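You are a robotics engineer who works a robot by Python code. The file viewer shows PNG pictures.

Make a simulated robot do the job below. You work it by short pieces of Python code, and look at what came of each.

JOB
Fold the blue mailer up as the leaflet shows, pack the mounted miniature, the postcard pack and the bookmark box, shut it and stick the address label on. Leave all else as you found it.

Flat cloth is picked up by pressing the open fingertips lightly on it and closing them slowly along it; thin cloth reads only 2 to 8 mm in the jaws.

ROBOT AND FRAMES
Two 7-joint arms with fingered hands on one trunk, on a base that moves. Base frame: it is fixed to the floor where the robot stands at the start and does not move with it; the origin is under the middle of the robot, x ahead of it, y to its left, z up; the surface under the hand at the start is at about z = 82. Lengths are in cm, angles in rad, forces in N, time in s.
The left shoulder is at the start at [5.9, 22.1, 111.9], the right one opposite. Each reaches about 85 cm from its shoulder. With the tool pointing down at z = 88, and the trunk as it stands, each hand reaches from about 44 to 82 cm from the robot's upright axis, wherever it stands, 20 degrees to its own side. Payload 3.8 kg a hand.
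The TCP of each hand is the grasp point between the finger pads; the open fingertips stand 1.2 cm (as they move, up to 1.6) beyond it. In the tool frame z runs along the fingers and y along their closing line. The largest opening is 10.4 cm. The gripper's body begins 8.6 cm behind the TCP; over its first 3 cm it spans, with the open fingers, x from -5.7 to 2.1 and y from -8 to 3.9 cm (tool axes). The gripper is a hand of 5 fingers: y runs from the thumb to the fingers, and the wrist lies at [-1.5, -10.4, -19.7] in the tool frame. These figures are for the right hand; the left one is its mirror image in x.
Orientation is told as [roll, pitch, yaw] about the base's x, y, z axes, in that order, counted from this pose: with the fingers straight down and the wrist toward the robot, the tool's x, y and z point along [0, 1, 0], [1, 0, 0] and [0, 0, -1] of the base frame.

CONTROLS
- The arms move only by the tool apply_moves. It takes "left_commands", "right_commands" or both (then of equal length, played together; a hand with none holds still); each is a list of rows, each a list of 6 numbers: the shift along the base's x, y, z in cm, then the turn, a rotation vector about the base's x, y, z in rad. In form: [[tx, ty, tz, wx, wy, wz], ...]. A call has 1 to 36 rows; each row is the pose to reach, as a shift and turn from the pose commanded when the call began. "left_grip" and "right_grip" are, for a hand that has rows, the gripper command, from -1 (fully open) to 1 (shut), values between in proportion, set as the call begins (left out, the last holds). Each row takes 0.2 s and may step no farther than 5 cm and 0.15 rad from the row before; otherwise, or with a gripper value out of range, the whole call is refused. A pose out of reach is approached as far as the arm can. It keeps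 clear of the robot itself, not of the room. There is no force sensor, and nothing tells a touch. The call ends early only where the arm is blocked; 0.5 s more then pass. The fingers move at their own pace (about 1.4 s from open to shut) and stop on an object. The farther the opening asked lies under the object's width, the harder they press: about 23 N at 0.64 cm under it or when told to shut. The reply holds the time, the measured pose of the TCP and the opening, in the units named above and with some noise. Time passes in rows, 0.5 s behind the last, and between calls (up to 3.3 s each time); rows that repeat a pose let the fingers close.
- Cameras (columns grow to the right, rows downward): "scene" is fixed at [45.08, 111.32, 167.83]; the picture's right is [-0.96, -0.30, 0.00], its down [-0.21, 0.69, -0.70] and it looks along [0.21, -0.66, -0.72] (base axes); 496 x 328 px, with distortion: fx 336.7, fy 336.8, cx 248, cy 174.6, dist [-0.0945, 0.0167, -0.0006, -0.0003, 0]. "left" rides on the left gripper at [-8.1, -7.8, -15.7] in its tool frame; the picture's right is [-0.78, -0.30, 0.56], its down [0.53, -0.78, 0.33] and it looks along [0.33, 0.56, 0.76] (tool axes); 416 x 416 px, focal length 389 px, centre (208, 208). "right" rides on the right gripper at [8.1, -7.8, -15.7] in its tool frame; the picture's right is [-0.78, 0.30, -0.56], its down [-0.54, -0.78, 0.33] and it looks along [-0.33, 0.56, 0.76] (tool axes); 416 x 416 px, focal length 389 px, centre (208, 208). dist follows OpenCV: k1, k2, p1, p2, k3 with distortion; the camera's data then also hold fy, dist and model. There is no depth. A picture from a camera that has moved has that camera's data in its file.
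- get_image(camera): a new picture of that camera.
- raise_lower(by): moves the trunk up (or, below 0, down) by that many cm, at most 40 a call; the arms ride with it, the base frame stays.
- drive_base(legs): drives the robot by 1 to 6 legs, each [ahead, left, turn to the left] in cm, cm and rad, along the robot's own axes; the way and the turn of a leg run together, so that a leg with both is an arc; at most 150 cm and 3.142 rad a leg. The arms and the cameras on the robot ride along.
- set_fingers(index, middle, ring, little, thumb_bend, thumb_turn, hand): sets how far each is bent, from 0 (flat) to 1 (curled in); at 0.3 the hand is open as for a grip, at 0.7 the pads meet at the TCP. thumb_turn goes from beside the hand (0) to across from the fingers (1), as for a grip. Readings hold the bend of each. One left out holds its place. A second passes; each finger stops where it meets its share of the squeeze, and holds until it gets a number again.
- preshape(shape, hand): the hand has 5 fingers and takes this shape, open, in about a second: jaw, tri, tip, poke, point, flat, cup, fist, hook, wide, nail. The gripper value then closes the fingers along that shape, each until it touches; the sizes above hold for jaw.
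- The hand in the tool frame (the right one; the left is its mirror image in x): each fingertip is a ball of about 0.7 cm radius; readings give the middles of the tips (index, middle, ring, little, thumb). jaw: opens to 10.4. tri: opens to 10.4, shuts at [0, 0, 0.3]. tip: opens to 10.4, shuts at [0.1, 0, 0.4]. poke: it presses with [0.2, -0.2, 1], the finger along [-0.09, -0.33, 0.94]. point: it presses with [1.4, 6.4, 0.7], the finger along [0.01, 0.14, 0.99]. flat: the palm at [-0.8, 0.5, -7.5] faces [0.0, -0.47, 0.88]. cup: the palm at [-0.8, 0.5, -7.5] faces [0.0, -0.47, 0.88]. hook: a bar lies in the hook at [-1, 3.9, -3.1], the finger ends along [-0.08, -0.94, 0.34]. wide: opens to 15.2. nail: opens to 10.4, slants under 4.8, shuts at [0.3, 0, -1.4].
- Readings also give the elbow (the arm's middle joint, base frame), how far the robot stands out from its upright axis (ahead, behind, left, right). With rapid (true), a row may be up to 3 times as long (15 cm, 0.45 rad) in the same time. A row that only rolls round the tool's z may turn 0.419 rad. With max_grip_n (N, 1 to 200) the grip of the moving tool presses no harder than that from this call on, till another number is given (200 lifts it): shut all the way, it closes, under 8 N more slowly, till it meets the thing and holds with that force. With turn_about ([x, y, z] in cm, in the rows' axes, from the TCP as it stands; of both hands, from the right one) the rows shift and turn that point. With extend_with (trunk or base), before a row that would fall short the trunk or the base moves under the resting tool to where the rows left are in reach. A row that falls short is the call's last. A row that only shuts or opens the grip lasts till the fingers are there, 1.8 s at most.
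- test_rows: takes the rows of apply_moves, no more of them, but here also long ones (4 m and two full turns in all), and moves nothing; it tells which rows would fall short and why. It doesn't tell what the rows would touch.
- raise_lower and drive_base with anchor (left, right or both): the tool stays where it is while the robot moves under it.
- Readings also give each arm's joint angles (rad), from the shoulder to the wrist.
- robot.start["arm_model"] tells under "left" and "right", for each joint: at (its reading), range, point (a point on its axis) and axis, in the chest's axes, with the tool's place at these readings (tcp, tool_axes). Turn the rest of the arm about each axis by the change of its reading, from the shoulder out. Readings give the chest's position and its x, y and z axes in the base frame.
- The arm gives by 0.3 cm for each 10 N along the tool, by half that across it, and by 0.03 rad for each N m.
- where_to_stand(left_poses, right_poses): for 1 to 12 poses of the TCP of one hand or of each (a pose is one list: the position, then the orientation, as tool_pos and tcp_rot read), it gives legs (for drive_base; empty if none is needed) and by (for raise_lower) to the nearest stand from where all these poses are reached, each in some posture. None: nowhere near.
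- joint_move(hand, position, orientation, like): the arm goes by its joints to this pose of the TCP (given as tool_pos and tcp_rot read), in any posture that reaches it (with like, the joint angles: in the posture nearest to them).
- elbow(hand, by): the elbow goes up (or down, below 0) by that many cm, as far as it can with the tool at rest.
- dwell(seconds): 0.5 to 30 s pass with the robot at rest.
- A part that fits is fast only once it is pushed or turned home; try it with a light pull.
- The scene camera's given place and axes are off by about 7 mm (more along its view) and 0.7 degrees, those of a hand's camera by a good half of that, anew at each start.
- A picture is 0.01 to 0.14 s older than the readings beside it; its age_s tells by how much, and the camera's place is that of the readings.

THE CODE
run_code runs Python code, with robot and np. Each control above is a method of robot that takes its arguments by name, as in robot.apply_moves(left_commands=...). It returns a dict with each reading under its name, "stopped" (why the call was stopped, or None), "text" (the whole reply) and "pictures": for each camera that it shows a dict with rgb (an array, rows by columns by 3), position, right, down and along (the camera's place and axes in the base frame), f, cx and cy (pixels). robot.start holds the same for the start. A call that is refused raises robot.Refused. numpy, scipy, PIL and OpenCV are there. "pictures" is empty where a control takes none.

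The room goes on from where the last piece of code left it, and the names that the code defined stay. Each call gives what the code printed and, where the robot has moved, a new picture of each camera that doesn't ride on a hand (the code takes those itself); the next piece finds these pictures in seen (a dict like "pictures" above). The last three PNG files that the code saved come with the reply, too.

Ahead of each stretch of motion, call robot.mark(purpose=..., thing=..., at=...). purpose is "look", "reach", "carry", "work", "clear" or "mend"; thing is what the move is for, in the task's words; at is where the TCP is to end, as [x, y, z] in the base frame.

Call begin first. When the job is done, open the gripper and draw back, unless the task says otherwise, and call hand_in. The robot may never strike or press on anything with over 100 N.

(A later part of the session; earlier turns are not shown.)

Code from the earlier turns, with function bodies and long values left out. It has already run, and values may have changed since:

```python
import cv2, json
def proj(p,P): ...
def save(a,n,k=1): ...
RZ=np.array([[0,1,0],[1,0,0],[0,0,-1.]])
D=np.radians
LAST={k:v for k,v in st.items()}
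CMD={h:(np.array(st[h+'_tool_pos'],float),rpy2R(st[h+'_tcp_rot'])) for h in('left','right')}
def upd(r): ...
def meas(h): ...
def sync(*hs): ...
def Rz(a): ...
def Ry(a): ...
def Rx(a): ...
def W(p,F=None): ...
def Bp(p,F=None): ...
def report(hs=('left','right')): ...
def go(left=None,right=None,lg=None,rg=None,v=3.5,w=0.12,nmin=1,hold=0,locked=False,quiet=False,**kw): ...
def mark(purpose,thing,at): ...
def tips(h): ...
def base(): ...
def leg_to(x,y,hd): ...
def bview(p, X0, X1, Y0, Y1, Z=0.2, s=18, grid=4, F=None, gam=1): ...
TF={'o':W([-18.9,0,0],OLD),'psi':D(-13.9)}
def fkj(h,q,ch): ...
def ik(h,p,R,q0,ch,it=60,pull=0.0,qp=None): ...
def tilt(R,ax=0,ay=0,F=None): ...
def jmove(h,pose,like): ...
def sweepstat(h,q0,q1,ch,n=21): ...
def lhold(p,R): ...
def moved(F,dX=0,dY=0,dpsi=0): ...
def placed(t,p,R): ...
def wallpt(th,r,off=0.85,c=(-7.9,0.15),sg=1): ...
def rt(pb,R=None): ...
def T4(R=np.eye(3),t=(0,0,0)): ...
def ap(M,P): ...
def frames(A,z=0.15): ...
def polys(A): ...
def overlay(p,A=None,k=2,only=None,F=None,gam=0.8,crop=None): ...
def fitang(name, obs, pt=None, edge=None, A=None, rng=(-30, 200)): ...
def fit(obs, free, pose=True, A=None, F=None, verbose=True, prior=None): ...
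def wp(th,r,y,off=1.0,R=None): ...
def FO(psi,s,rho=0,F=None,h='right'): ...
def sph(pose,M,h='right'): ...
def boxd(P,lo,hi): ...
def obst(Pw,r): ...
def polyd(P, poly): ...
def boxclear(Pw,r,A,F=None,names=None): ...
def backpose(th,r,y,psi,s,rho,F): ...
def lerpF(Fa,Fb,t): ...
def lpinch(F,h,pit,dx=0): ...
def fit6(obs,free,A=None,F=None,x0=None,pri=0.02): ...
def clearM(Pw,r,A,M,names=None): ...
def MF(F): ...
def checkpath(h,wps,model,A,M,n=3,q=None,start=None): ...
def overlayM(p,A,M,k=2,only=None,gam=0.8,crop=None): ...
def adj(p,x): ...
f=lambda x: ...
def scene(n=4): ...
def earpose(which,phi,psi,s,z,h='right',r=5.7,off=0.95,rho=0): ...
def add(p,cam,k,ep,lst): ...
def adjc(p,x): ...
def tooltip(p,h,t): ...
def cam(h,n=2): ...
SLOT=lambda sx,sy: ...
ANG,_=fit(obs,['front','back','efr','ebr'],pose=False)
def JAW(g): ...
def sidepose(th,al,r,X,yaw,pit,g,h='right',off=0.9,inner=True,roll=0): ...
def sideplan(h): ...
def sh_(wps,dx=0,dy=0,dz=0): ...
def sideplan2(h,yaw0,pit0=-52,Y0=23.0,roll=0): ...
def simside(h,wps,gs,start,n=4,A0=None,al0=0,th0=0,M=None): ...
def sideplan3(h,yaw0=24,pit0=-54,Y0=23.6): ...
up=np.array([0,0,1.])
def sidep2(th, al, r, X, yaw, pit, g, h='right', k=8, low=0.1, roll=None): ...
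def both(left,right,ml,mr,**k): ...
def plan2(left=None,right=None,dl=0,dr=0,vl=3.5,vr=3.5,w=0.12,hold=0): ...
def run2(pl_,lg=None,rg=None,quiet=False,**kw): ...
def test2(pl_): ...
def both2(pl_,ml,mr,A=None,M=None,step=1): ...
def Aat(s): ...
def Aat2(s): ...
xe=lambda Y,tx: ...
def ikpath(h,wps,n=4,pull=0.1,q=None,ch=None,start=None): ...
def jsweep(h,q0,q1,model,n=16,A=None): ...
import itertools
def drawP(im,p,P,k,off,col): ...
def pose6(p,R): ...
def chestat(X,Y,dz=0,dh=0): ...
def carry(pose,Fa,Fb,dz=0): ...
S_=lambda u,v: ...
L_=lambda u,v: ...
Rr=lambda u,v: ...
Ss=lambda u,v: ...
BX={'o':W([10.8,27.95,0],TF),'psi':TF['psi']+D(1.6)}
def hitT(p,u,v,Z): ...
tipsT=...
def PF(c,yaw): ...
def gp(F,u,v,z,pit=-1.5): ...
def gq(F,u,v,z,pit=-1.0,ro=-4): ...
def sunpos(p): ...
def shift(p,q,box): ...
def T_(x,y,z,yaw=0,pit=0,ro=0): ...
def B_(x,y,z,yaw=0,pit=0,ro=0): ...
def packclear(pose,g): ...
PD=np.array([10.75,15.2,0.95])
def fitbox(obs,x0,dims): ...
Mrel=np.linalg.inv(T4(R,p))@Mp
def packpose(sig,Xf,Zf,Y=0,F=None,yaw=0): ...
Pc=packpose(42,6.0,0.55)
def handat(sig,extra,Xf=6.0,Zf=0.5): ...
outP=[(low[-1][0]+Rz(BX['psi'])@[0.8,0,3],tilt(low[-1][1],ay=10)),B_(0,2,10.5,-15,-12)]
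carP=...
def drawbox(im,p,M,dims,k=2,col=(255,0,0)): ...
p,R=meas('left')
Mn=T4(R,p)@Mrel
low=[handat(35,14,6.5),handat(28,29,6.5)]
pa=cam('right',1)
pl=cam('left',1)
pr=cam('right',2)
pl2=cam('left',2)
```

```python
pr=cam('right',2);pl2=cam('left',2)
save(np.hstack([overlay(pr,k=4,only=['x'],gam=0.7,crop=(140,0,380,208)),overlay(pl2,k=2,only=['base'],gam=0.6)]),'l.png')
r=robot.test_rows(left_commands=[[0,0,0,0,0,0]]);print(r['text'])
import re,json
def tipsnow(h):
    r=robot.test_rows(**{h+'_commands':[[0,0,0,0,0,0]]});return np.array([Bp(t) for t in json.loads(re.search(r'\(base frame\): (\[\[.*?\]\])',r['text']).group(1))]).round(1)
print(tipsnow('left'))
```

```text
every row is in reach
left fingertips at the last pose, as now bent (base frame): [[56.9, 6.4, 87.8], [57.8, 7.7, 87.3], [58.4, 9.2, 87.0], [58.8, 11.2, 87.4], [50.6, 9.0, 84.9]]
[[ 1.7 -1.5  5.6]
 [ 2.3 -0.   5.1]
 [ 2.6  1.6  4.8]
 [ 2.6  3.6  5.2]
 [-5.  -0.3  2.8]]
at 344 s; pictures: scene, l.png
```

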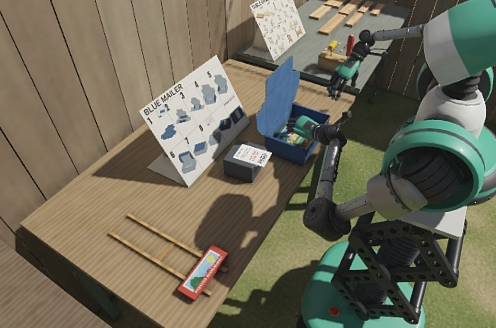

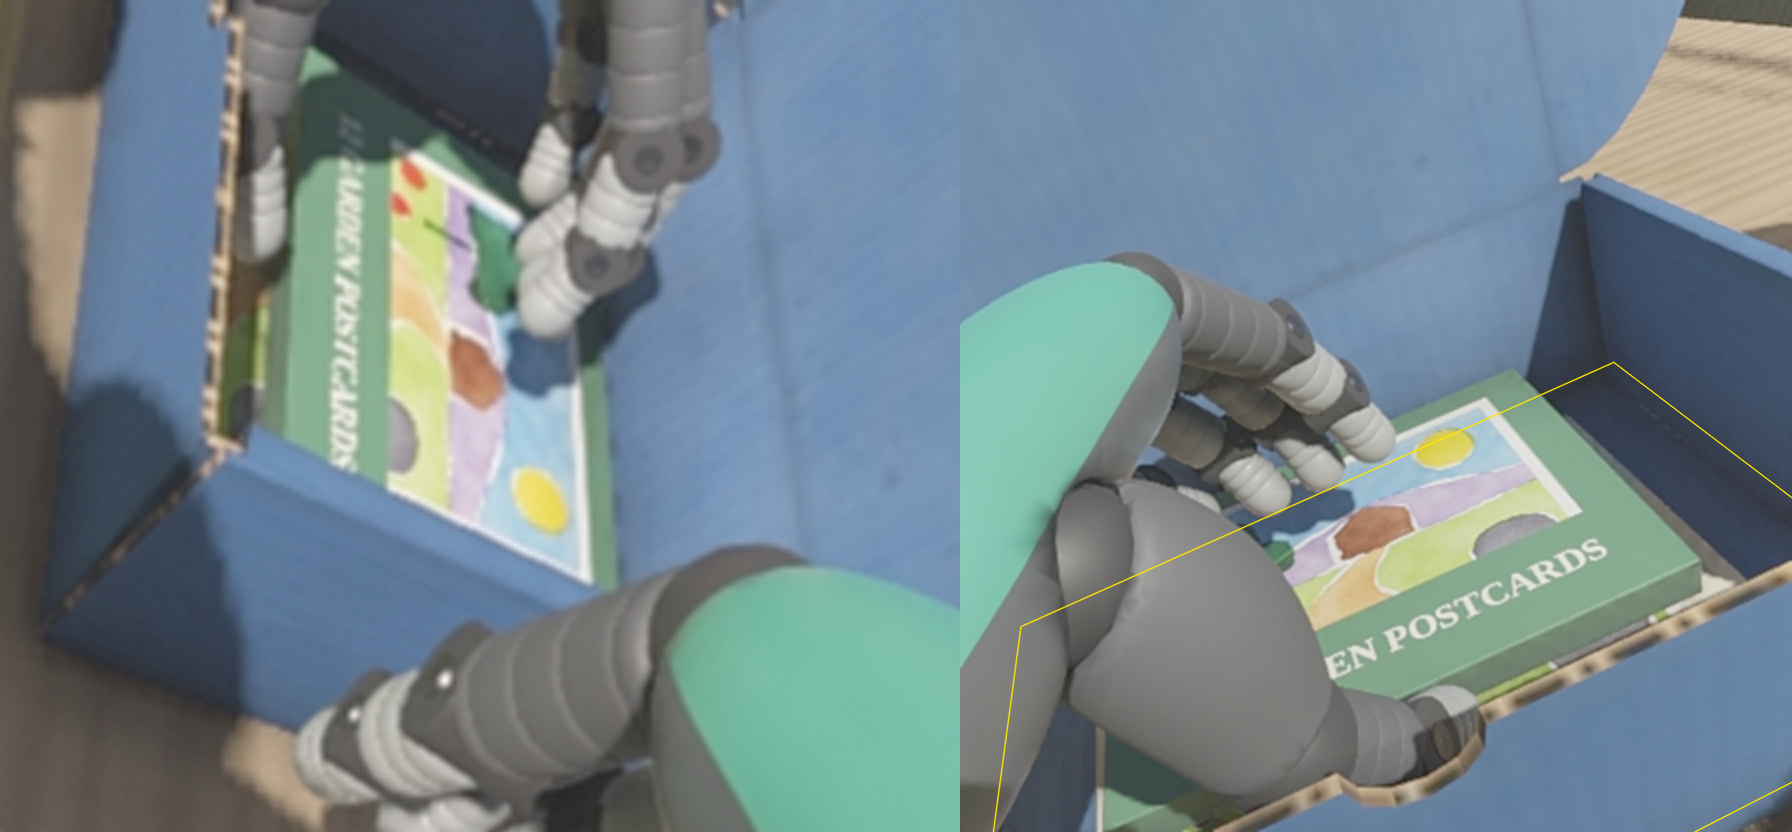

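```python
sync('left');p0,R0_=CMD['left']
Lb=[(p0+Rz(BX['psi'])@[1.0,0,3.5],tilt(R0_,ay=6)),B_(-0.5,2,10.6,-16,-14),T_(9,44,11.8,-8,-5),T_(9.5,62,11.5,0,-1,-2),T_(8.8,84,9,0,-1,-4),T_(8.4,92.7,5.6,0,-1,-4)]
P1=plan2(Lb,vl=4.3,w=0.12)
if test2(P1):
    mark('reach','bookmark box',W([8.4,92.8,1.6],TF))
    run2(P1,lg=0.02);print(tipsT('left'))
    pl=cam('left',4);save(pl['rgb'],'l.png',2);save(bview(pl,-2,20,80,106,Z=2.3,s=30,grid=2,F=TF),'g2.png');print(Bp(pl['position'],TF))
    pr=cam('right');save(overlay(pr,k=2,only=['base','front','back']),'r.png')
```

```text
21 rows: every row is in reach
left 
t 349.0 rows 21
 left: box [-0.44 64.97  5.36] err [ 0.15  0.18 -0.24] rot [-0.1  0.5  0.5] grip 7.53 bend [0.41, 0.42, 0.41, 0.41, 0.41, 0.99] q [0.36, 1.69, -0.77, 1.76, 1.56, -0.41, 0.18] elbow [-40.  69.  40.]
 right: box [ -9.37 -24.76  11.04] err [ 0.16 -0.08  0.01] rot [0. 0. 0.] grip 10.38 bend [0.3, 0.3, 0.3, 0.3, 0.3, 0.97] q [0.18, 1.75, -0.47, 1.71, 2.42, -1.05, -1.52] elbow [-42. -33.  43.]
[[12.96 92.4   5.04]
 [12.9  93.98  4.91]
 [13.04 95.8   5.14]
 [13.06 97.29  6.49]
 [ 4.02 92.75  5.04]]
[ 0.71920662 85.89891905 21.15425161]
at 349 s; pictures: scene, l.png, g2.png, r.png
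```

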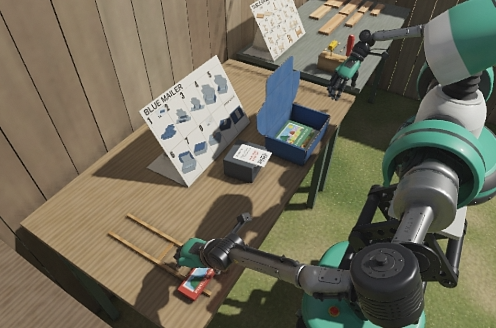

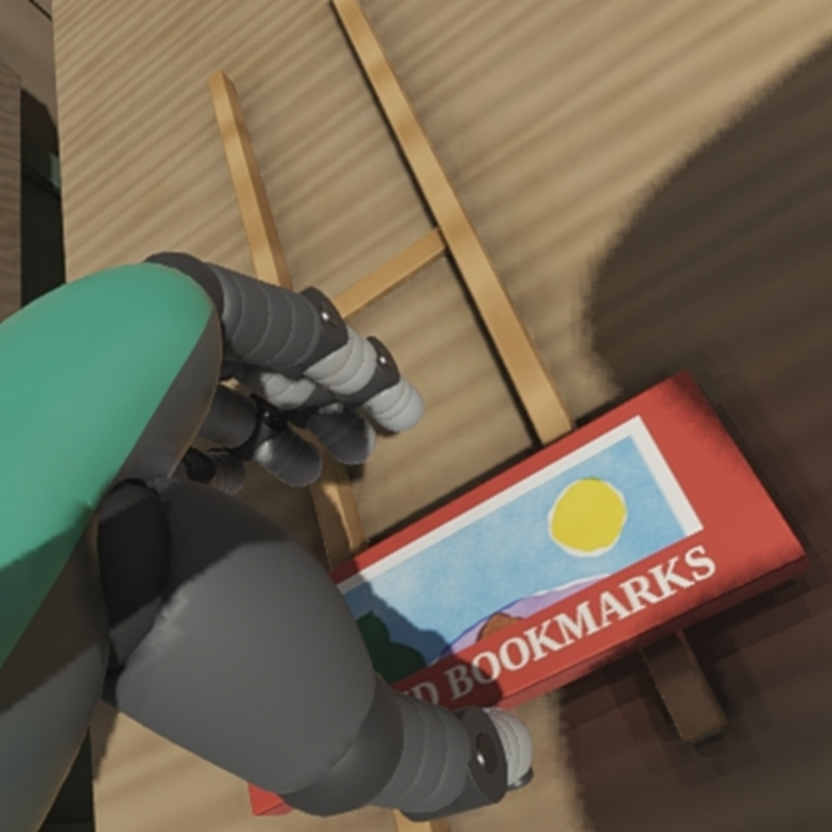

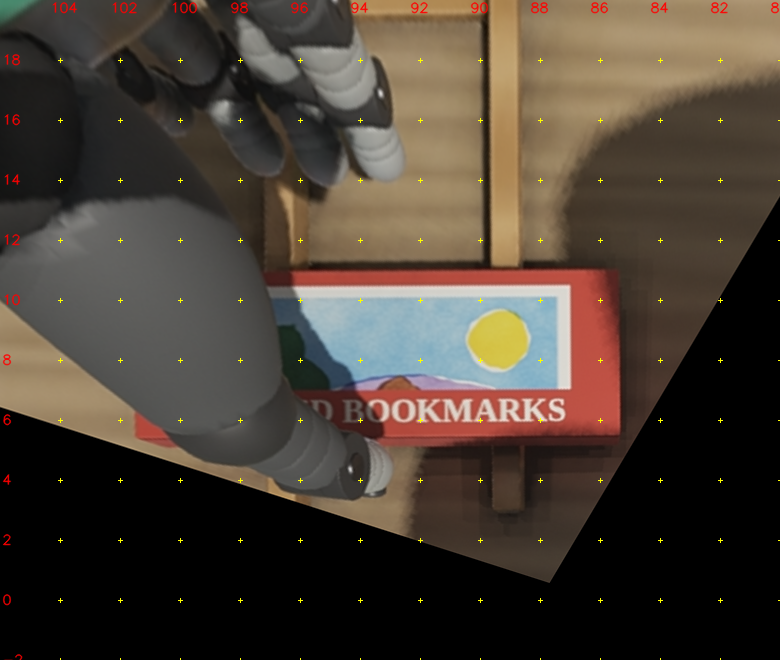

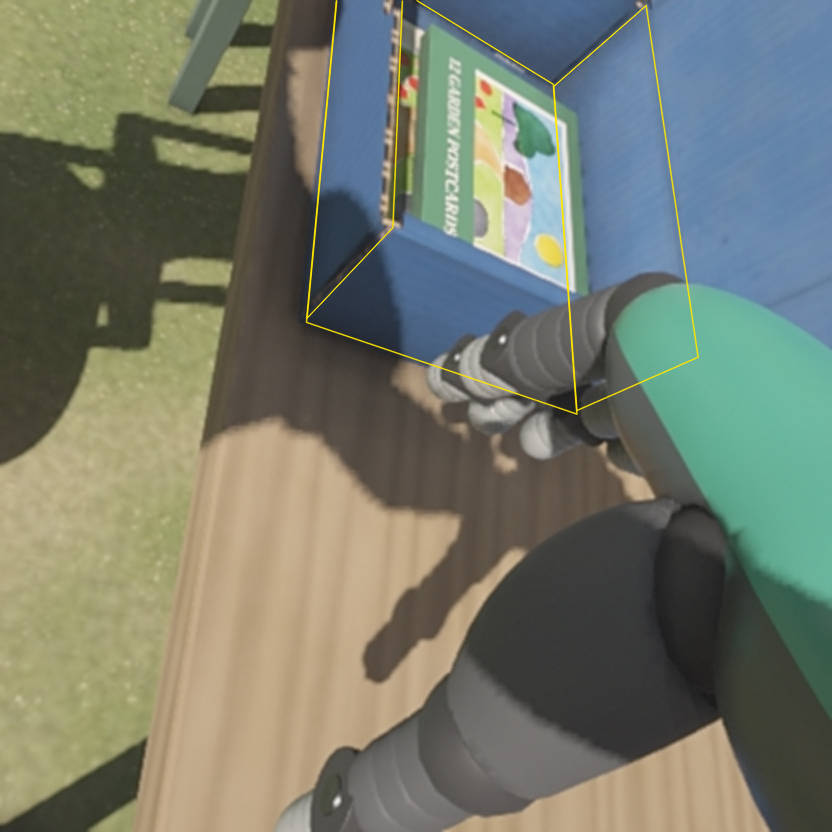

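```python
gb=T_(8.17,92.62,1.75,0,-1,-4)
go(left=[gb],v=2,quiet=True);print(tipsT('left'))
go(left=[gb],lg=0.39,hold=2,quiet=True);print(LAST['left_grip_width'],LAST['left_bend'],tipsT('left'),Bp(meas('left')[0],TF).round(2))
pa=cam('left',1)
mark('carry','bookmark box',W([1,-0.6,3]))
go(left=[T_(8.17,92.62,3.0,0,-1,-4),T_(8.3,92.0,4.6,0,-1,-4)],v=1.4,quiet=True);print(LAST['left_grip_width'],LAST['left_bend'],tipsT('left'),Bp(meas('left')[0],TF).round(2))
pb=cam('left',2);save(np.hstack([pa['rgb'],pb['rgb']]),'l.png',2)
```

```text
[[12.74 92.24  1.19]
 [12.67 93.81  1.06]
 [12.81 95.63  1.29]
 [12.84 97.11  2.64]
 [ 3.79 92.58  1.2 ]]
4.81 [0.52, 0.52, 0.53, 0.55, 0.53, 1.0] [[11.49 92.11  1.15]
 [11.2  93.74  1.13]
 [11.24 95.38  1.33]
 [11.04 97.1   2.43]
 [ 4.92 92.55  1.18]] [ 8.3  92.67  1.53]
4.82 [0.52, 0.52, 0.52, 0.55, 0.52, 1.0] [[11.64 91.44  3.99]
 [11.54 93.13  3.91]
 [11.39 94.72  4.17]
 [11.18 96.43  5.27]
 [ 4.94 91.96  4.09]] [ 8.45 91.99  4.37]
at 353 s; pictures: scene, l.png
```

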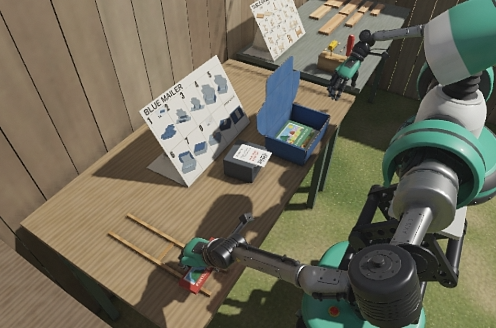

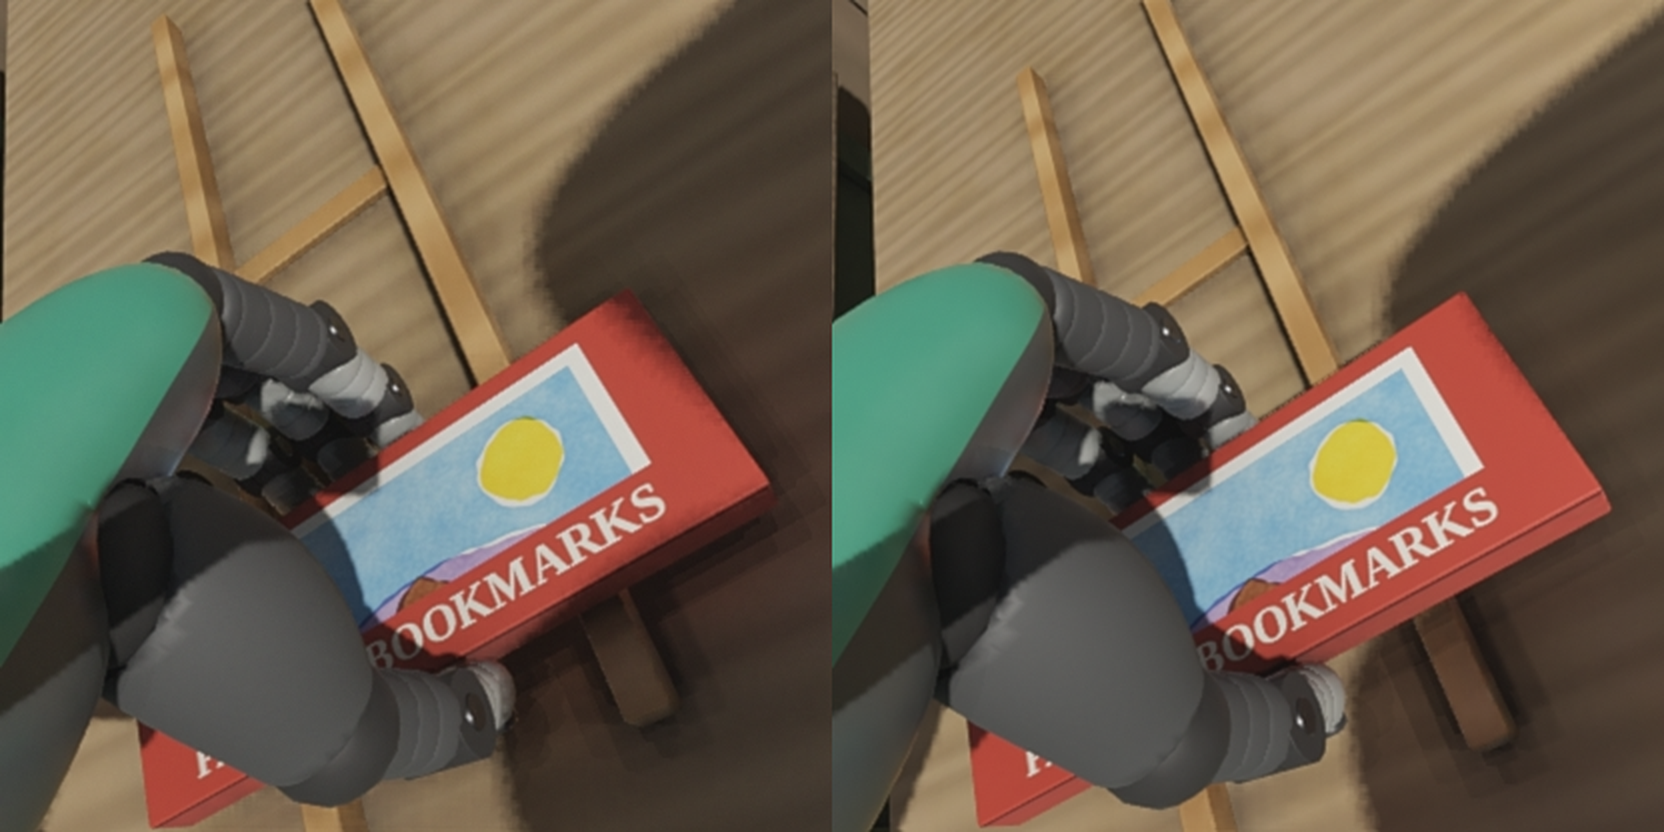

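```python
def HS(h,yaw=22,tl=30):
    # hand from the side, thumb toward the robot; tl = how far the fingers point down from level
    sg=1 if h=='right' else -1
    return Rz(BX['psi']+D(sg*yaw))@Rx(D(sg*(90-tl)))@RZ
def flapposes(h,g,s=8.8,yaw=22,tl=30,A=None,path=None):
    sg=-1 if h=='right' else 1;mir=np.array([1,1,1] if h=='right' else [-1,1,1]);th=JAW(g)[16,:3]*mir
    Fr=frames(A or ANG)['lid'];c=ap(Fr,np.array([[s,sg*11.1,0]]))[0];R=HS(h,yaw,tl)
    return [placed(th,W(c+[x,sg*y,0]),R) for x,y in path]
FP=[(1.6,5.0),(-1.8,4.6),(-4.1,2.6),(-4.6,0.0),(-4.4,-2.2),(-4.0,-3.9)]
gF=0.2
for h in ('right','left'):
    w=flapposes(h,gF,path=FP);mir=np.array([1,1,1] if h=='right' else [-1,1,1])
    print(h,[Bp(x[0]+x[1]@(JAW(gF)[k,:3]*mir)).round(1).tolist() for x in (w[0],w[-1]) for k in (16,0,8)],Bp(w[0][0]+w[0][1]@(np.array([-1.5,-10.4,-19.7])*mir),TF).round(0))
jobs={'right':{'flap':flapposes('right',gF,path=FP),'hold':[B_(1,0.6,2.5,0)],'hold72':[B_(1,-2,2.5,72)],'back':[B_(9.7,0,6,87)]},
      'left':{'flap':flapposes('left',gF,path=FP),'hold':[B_(1,-0.6,2.5,0)],'tuck':[B_(9.4,0,28,0,0),B_(4,0,23,0,-70),B_(-6,0,17,0,-85)],'C':[B_(-1,0,22,0,20),B_(-4.2,0,11.8,0,-26),B_(-5.8,0,7,0,-25)],'label':[T_(12,51,8,0,-60),T_(12,51,8,0,-85)]}}
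for X,Y,dz in ((-37,28,0),(-41,28,0),(-37,28,8),(-41,30,5)):
    ch=chestat(X,Y,dz);print('---',X,Y,dz)
    for h in jobs:
        for nm,ws in jobs[h].items():
            q=np.array([0.6,0.8,-0.6,1.7,1.0,-1.2,0.0]);s=''
            for w in ws[::2] if len(ws)>3 else ws:
                q,e,mg,ps_=ik(h,*w,q,ch,it=50,pull=0.3);s+=f' |d{np.linalg.norm(ps_[5]-ps_[1]):.0f} e{e:.0f} m{mg:.2f} '+str(q.round(1).tolist())
            print(h,nm,s)
```

```text
right [[10.3, -16.1, 16.4], [15.4, -13.7, 16.9], [16.2, -15.5, 14.1], [4.7, -7.2, 16.4], [9.8, -4.8, 16.9], [10.6, -6.6, 14.1]] [22. -7. 25.]
left [[10.3, 16.1, 16.4], [15.4, 13.7, 16.9], [16.2, 15.5, 14.1], [4.7, 7.2, 16.4], [9.8, 4.8, 16.9], [10.6, 6.6, 14.1]] [20. 64. 25.]
--- -37 28 0
right flap  |d58 e0 m0.64 [1.0, 0.4, -0.3, 0.9, 1.7, -1.4, -0.1] |d52 e0 m0.74 [0.7, 0.5, -0.3, 1.3, 1.7, -1.3, 0.1] |d51 e0 m0.82 [0.7, 0.5, -0.4, 1.4, 1.6, -1.2, 0.2]
right hold  |d44 e0 m0.53 [0.7, 0.3, -1.0, 1.8, 0.2, -1.5, 1.0]
right hold72  |d48 e0 m0.92 [0.9, 0.5, -1.0, 1.6, 1.2, -1.1, -0.5]
right back  |d58 e0 m0.63 [1.2, 0.2, -1.0, 0.9, 1.5, -1.2, -1.0]
left flap  |d57 e0 m0.69 [0.9, 0.5, -0.3, 1.0, 1.6, -1.3, -0.0] |d51 e0 m0.78 [0.6, 0.6, -0.3, 1.4, 1.7, -1.2, 0.1] |d50 e0 m0.86 [0.6, 0.5, -0.4, 1.5, 1.6, -1.1, 0.2]
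left hold  |d44 e0 m0.49 [0.7, 0.3, -1.0, 1.8, 0.1, -1.5, 1.0]
left tuck  |d49 e0 m0.51 [1.8, 0.4, -1.4, 1.5, 1.1, -1.5, 1.2] |d38 e0 m0.50 [0.6, 0.4, -1.2, 2.0, -1.1, -1.3, 1.4] |d41 e0 m0.61 [0.3, 0.4, -1.2, 1.9, -1.8, -1.3, 1.7]
left C  |d45 e0 m0.51 [1.8, 0.4, -1.6, 1.7, 1.4, -1.5, 1.3] |d33 e0 m0.30 [1.0, 0.5, -1.5, 2.2, -0.1, -1.7, 1.5] |d35 e0 m0.36 [0.3, 0.4, -1.1, 2.2, -0.6, -1.5, 1.1]
left label  |d38 e0 m0.43 [-0.4, 0.0, 0.1, 2.0, -0.3, 0.1, 0.4] |d47 e0 m0.58 [-0.2, 0.2, -0.1, 1.6, 0.3, 0.8, -0.1]
--- -41 28 0
right flap  |d62 e0 m0.26 [1.3, 0.3, -0.2, 0.3, 1.5, -1.4, -0.4] |d56 e0 m0.69 [0.9, 0.4, -0.3, 1.1, 1.6, -1.3, -0.0] |d55 e0 m0.78 [0.8, 0.4, -0.4, 1.2, 1.6, -1.2, 0.1]
right hold  |d47 e0 m0.61 [0.8, 0.3, -1.0, 1.6, 0.2, -1.4, 1.0]
right hold72  |d51 e0 m0.85 [0.9, 0.4, -1.0, 1.4, 1.3, -1.1, -0.6]
right back  |d62 e0 m0.40 [1.3, 0.0, -1.0, 0.5, 1.5, -1.3, -1.3]
left flap  |d61 e0 m0.63 [1.1, 0.4, -0.3, 0.7, 1.6, -1.4, -0.2] |d55 e0 m0.75 [0.8, 0.5, -0.3, 1.2, 1.6, -1.3, 0.1] |d54 e0 m0.83 [0.8, 0.4, -0.4, 1.3, 1.6, -1.2, 0.1]
left hold  |d47 e0 m0.57 [0.8, 0.3, -1.0, 1.6, 0.2, -1.4, 1.0]
left tuck  |d52 e0 m0.53 [1.7, 0.3, -1.3, 1.3, 1.0, -1.5, 1.0] |d41 e0 m0.62 [0.7, 0.4, -1.2, 1.9, -1.1, -1.2, 1.5] |d43 e0 m0.69 [0.3, 0.4, -1.2, 1.8, -1.8, -1.3, 1.8]
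left C  |d49 e0 m0.50 [1.8, 0.4, -1.6, 1.5, 1.4, -1.5, 1.2] |d36 e0 m0.40 [1.1, 0.5, -1.5, 2.1, -0.1, -1.6, 1.5] |d37 e0 m0.45 [0.5, 0.4, -1.1, 2.1, -0.4, -1.5, 1.2]
left label  |d40 e0 m0.45 [-0.2, 0.1, 0.0, 1.9, -0.3, 0.1, 0.3] |d49 e0 m0.57 [-0.1, 0.2, -0.1, 1.5, 0.3, 0.8, -0.1]
--- -37 28 8
right flap  |d61 e0 m0.60 [1.0, 0.3, -0.3, 0.6, 1.6, -1.4, -0.3] |d55 e0 m0.75 [0.6, 0.4, -0.3, 1.2, 1.6, -1.3, -0.1] |d54 e0 m0.81 [0.6, 0.4, -0.4, 1.2, 1.6, -1.2, -0.0]
right hold  |d47 e0 m0.65 [0.6, 0.3, -1.0, 1.6, 0.0, -1.3, 1.0]
right hold72  |d51 e0 m0.86 [0.8, 0.5, -1.0, 1.4, 1.2, -1.0, -0.7]
right back  |d60 e0 m0.52 [1.1, 0.1, -1.0, 0.7, 1.5, -1.2, -1.2]
left flap  |d59 e0 m0.71 [0.8, 0.4, -0.3, 0.8, 1.6, -1.3, -0.2] |d54 e0 m0.80 [0.6, 0.5, -0.3, 1.3, 1.6, -1.2, -0.1] |d53 e0 m0.83 [0.6, 0.4, -0.3, 1.3, 1.6, -1.1, 0.0]
left hold  |d48 e0 m0.64 [0.5, 0.2, -1.0, 1.6, -0.0, -1.3, 1.0]
left tuck  |d48 e0 m0.51 [1.5, 0.4, -1.3, 1.6, 0.8, -1.5, 1.2] |d43 e0 m0.69 [0.5, 0.4, -1.2, 1.8, -1.3, -1.2, 1.6] |d47 e0 m0.58 [0.3, 0.4, -1.3, 1.6, -1.9, -1.4, 2.0]
left C  |d45 e0 m0.52 [1.6, 0.4, -1.6, 1.7, 1.2, -1.5, 1.3] |d37 e0 m0.46 [0.6, 0.5, -1.3, 2.1, -0.5, -1.5, 1.4] |d39 e0 m0.55 [0.2, 0.3, -1.0, 2.0, -0.7, -1.2, 1.2]
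left label  |d44 e0 m0.48 [-0.3, 0.1, 0.0, 1.8, 0.1, 0.3, 0.0] |d53 e0 m0.63 [-0.1, 0.2, -0.2, 1.3, 0.4, 1.1, -0.1]
--- -41 30 5
right flap  |d62 e2 m0.00 [1.3, 0.2, -0.2, 0.0, 1.5, -1.4, -0.6] |d62 e126 m0.00 [-0.7, -0.4, -2.2, 0.0, -1.9, 0.7, -3.0] |d62 e62 m0.00 [2.2, -0.4, -0.8, 0.0, -0.8, 1.8, -3.0]
right hold  |d48 e0 m0.69 [0.7, 0.3, -1.0, 1.6, 0.1, -1.3, 0.9]
right hold72  |d53 e0 m0.85 [0.9, 0.4, -1.0, 1.3, 1.3, -1.0, -0.8]
right back  |d62 e0 m0.16 [1.3, -0.1, -0.8, 0.2, 1.4, -1.2, -1.5]
left flap  |d61 e0 m0.50 [1.1, 0.3, -0.3, 0.5, 1.5, -1.3, -0.3] |d56 e0 m0.79 [0.7, 0.4, -0.3, 1.1, 1.6, -1.2, -0.0] |d55 e0 m0.77 [0.7, 0.4, -0.4, 1.2, 1.6, -1.1, 0.0]
left hold  |d50 e0 m0.60 [0.8, 0.2, -1.1, 1.5, 0.1, -1.3, 1.1]
left tuck  |d52 e0 m0.55 [1.6, 0.2, -1.3, 1.3, 0.9, -1.5, 1.1] |d45 e0 m0.73 [0.7, 0.3, -1.2, 1.7, -1.2, -1.2, 1.6] |d47 e0 m0.65 [0.4, 0.3, -1.2, 1.6, -1.8, -1.4, 1.9]
left C  |d50 e0 m0.52 [1.6, 0.3, -1.5, 1.5, 1.3, -1.5, 1.2] |d39 e0 m0.48 [0.8, 0.4, -1.4, 2.0, -0.3, -1.5, 1.4] |d41 e0 m0.61 [0.4, 0.3, -1.1, 1.9, -0.6, -1.3, 1.2]
left label  |d44 e0 m0.41 [-0.2, 0.0, 0.0, 1.8, -0.0, 0.2, 0.0] |d53 e0 m0.60 [-0.0, 0.2, -0.2, 1.3, 0.4, 1.0, -0.2]
at 353 s; pictures: none, as the robot has not moved
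```

```python
import inspect
names=['cam','scene','T_','B_','go','test','plan2','test2','run2','both2','checkpath','clearM','obst','sph','JAW','flapposes','ik','ikpath','chest','chestat','jmove','jsweep','mark','base','leg_to','sync','upd','report','tips','tipsT','tipsnow','overlay','bview','fit','fitbox','drawbox','frames','polys','W','Bp','OR','FO','tilt','placed','MF','lerpF','PF','up','hitT','hitZ','tri','proj','ray','save','shift','meas']
import dis
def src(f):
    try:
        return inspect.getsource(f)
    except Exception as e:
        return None
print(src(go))
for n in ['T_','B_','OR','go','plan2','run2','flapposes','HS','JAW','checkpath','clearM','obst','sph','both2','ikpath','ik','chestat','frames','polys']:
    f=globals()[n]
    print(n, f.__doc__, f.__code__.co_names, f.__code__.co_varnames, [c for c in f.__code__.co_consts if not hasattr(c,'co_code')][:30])
```

```text
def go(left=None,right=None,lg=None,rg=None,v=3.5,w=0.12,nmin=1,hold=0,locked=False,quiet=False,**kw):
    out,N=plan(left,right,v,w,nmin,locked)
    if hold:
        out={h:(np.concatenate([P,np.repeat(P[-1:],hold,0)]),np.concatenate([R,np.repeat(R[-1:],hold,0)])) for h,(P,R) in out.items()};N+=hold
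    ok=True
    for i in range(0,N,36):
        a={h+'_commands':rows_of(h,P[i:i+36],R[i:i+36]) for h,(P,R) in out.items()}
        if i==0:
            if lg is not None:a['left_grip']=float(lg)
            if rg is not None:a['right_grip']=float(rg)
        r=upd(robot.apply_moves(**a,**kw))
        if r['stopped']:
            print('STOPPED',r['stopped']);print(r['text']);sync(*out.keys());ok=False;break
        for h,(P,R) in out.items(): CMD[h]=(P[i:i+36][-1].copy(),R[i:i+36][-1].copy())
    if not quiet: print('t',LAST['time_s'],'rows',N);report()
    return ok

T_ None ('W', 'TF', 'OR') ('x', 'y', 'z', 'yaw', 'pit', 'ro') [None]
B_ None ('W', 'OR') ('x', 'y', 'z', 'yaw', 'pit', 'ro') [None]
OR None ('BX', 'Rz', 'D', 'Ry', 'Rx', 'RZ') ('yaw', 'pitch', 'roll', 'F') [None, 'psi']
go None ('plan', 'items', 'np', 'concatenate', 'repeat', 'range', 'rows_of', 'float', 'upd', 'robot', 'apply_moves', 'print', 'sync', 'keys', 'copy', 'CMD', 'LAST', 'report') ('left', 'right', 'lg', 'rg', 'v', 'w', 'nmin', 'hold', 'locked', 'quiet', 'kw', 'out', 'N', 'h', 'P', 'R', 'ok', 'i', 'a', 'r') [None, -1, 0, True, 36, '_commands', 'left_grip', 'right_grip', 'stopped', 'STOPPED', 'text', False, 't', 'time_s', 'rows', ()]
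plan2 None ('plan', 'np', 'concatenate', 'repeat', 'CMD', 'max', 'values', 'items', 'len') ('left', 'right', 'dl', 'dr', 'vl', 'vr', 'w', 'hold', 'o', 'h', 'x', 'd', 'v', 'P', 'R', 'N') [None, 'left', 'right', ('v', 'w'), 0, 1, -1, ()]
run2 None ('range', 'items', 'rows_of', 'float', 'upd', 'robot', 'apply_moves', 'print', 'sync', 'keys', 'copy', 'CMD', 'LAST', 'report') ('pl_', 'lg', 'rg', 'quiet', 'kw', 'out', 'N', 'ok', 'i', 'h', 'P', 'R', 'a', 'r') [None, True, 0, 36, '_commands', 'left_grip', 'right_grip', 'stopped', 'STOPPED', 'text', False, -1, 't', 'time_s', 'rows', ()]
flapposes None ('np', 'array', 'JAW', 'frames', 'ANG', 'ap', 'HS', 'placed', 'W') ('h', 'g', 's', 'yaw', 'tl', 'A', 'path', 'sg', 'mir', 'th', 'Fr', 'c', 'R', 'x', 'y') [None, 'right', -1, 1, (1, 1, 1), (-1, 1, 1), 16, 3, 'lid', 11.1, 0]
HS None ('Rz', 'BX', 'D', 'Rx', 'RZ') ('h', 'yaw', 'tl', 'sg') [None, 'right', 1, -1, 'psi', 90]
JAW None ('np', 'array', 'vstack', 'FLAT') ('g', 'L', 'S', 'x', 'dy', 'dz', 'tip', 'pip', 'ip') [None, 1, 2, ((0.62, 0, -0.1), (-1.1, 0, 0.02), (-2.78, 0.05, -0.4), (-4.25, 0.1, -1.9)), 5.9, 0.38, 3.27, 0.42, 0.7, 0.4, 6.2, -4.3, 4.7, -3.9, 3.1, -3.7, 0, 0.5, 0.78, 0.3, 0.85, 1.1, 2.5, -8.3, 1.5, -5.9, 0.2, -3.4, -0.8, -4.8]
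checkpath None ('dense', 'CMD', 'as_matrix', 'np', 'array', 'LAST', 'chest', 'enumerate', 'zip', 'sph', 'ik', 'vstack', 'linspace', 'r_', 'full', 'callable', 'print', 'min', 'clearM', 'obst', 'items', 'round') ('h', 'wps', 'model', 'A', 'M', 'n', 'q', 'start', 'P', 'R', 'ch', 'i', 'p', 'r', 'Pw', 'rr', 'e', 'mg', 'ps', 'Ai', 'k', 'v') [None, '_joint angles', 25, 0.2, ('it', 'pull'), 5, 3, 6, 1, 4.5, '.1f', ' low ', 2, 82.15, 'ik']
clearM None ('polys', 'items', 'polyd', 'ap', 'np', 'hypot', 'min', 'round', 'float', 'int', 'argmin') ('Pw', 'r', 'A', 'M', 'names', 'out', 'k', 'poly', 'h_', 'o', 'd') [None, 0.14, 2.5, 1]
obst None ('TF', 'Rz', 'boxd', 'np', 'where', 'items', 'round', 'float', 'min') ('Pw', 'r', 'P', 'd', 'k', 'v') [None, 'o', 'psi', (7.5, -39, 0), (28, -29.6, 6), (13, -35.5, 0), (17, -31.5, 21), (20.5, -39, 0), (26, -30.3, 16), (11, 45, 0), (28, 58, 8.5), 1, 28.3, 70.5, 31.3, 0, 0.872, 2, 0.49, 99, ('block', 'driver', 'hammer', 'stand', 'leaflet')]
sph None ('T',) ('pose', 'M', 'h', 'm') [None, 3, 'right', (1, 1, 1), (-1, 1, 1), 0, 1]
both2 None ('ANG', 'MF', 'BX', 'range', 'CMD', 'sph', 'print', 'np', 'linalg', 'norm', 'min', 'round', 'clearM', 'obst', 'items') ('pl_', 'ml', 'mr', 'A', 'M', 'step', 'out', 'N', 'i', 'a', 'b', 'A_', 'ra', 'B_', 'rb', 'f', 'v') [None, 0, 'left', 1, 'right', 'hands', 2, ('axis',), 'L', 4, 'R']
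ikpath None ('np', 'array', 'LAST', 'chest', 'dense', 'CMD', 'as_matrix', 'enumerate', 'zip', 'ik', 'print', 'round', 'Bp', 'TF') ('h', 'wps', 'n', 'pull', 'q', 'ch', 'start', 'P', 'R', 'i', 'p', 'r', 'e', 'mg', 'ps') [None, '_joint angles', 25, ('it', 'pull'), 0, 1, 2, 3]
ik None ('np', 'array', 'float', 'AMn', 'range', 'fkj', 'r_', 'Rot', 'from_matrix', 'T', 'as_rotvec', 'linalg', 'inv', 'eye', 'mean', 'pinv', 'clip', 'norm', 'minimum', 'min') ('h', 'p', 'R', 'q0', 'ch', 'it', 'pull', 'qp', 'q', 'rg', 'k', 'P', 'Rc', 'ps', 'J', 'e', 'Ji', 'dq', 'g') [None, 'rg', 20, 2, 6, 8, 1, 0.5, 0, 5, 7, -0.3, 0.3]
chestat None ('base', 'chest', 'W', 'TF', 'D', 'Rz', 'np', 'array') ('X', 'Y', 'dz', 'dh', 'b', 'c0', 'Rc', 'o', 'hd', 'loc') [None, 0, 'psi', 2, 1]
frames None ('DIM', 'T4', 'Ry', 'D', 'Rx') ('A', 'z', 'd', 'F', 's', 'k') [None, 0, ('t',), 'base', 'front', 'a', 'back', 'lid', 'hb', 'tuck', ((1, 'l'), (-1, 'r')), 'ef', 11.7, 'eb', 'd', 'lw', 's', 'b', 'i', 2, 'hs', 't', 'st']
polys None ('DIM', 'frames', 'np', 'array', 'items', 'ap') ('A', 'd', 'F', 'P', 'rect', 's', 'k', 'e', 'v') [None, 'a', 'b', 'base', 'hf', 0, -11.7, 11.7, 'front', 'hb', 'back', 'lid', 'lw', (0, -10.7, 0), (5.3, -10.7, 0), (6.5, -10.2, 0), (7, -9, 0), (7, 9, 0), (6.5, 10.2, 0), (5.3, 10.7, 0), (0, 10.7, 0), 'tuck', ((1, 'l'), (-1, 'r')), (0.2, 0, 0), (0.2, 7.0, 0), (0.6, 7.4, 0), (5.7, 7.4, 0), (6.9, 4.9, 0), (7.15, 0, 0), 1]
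at 353 s; pictures: none, as the robot has not moved
```

```python
ps=scene()
save(ps['rgb'],'s.png',3)
pl=cam('left'); save(pl['rgb'],'l.png',2)
pr=cam('right'); save(pr['rgb'],'r.png',2)
report()
print(base())
```

```text
left: box [-0.56 64.08  4.37] err [ 0.15 -0.01 -0.23] rot [-0.   0.5  0.7] grip 4.82 bend [0.52, 0.52, 0.52, 0.55, 0.52, 1.0] q [0.35, 1.67, -0.77, 1.77, 1.47, -0.4, 0.26] elbow [-40.  69.  40.]
 right: box [ -9.38 -24.78  11.03] err [ 0.15 -0.09  0.  ] rot [0.1 0.1 0. ] grip 10.38 bend [0.3, 0.3, 0.3, 0.3, 0.3, 0.97] q [0.18, 1.75, -0.47, 1.71, 2.41, -1.05, -1.52] elbow [-42. -33.  43.]
[13.98  35.92  -0.243]
at 353 s; pictures: s.png, l.png, r.png
```

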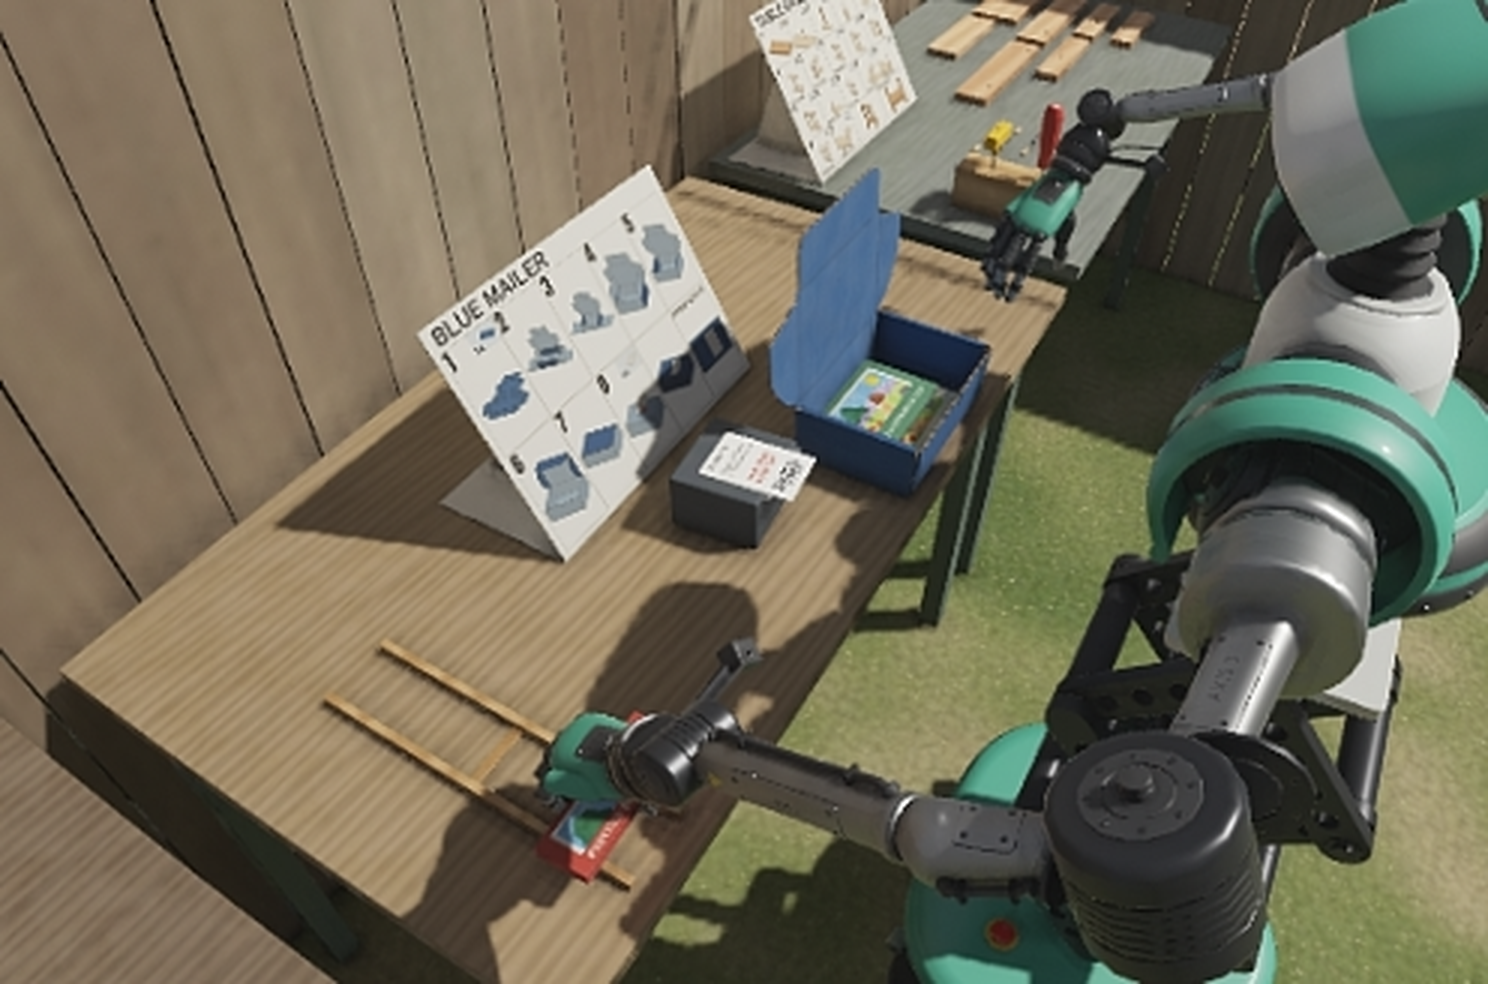

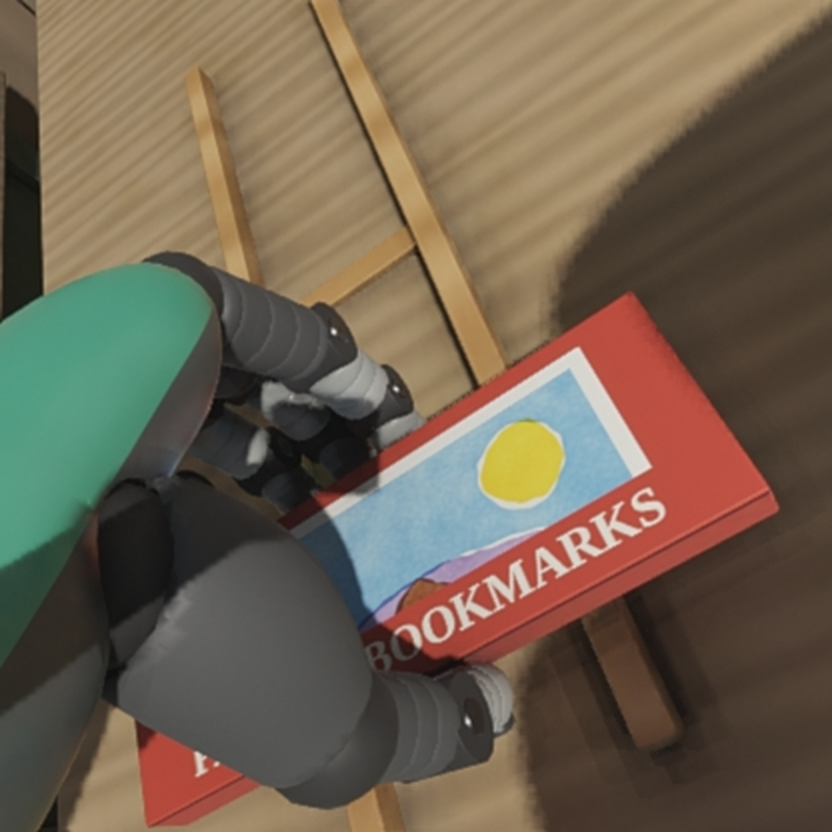

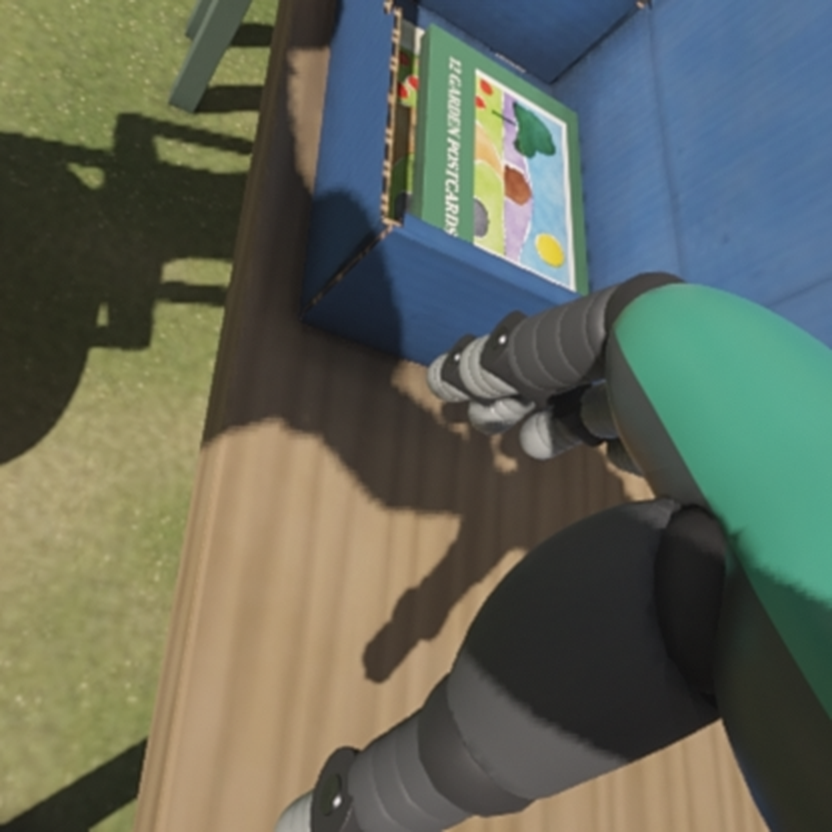

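```python
mark('carry','bookmark box',B_(1,-0.6,2.95)[0])
o=W([-37,28,0],TF); leg=leg_to(o[0],o[1],TF['psi']); print(leg)
r=upd(robot.drive_base(legs=[leg])); print(r['stopped']); sync()
report(); b=base(); print(Bp([b[0],b[1],82.15],TF), np.degrees(b[2]-TF['psi']))
print('L',Bp(CMD['left'][0],TF),'R',Bp(CMD['right'][0],TF))
pl=cam('left'); save(pl['rgb'],'l.png',2)
ps=scene(); save(overlay(ps,k=4,crop=(200,30,400,200)),'s.png')
```

```text
[-0.7960291787758399, -16.84629374044074, 0.0003992339727881822]
None
 left: box [-1.89 47.13  4.41] err [0. 0. 0.] rot [0. 0. 0.] grip 4.81 bend [0.52, 0.52, 0.52, 0.55, 0.52, 1.0] q [0.35, 1.67, -0.77, 1.77, 1.48, -0.4, 0.25] elbow [-41.  52.  40.]
 right: box [-10.9  -41.7   11.02] err [0. 0. 0.] rot [0. 0. 0.] grip 10.38 bend [0.3, 0.3, 0.3, 0.3, 0.3, 0.97] q [0.18, 1.75, -0.47, 1.71, 2.41, -1.05, -1.52] elbow [-44. -50.  42.]
[-36.87639985  27.48441507   0.        ] -0.022874421679003595
L [ 7.59892877 75.01036318  4.41      ] R [  1.06911471 -14.03586823  11.02      ]
at 355 s; pictures: scene, l.png, s.png
```

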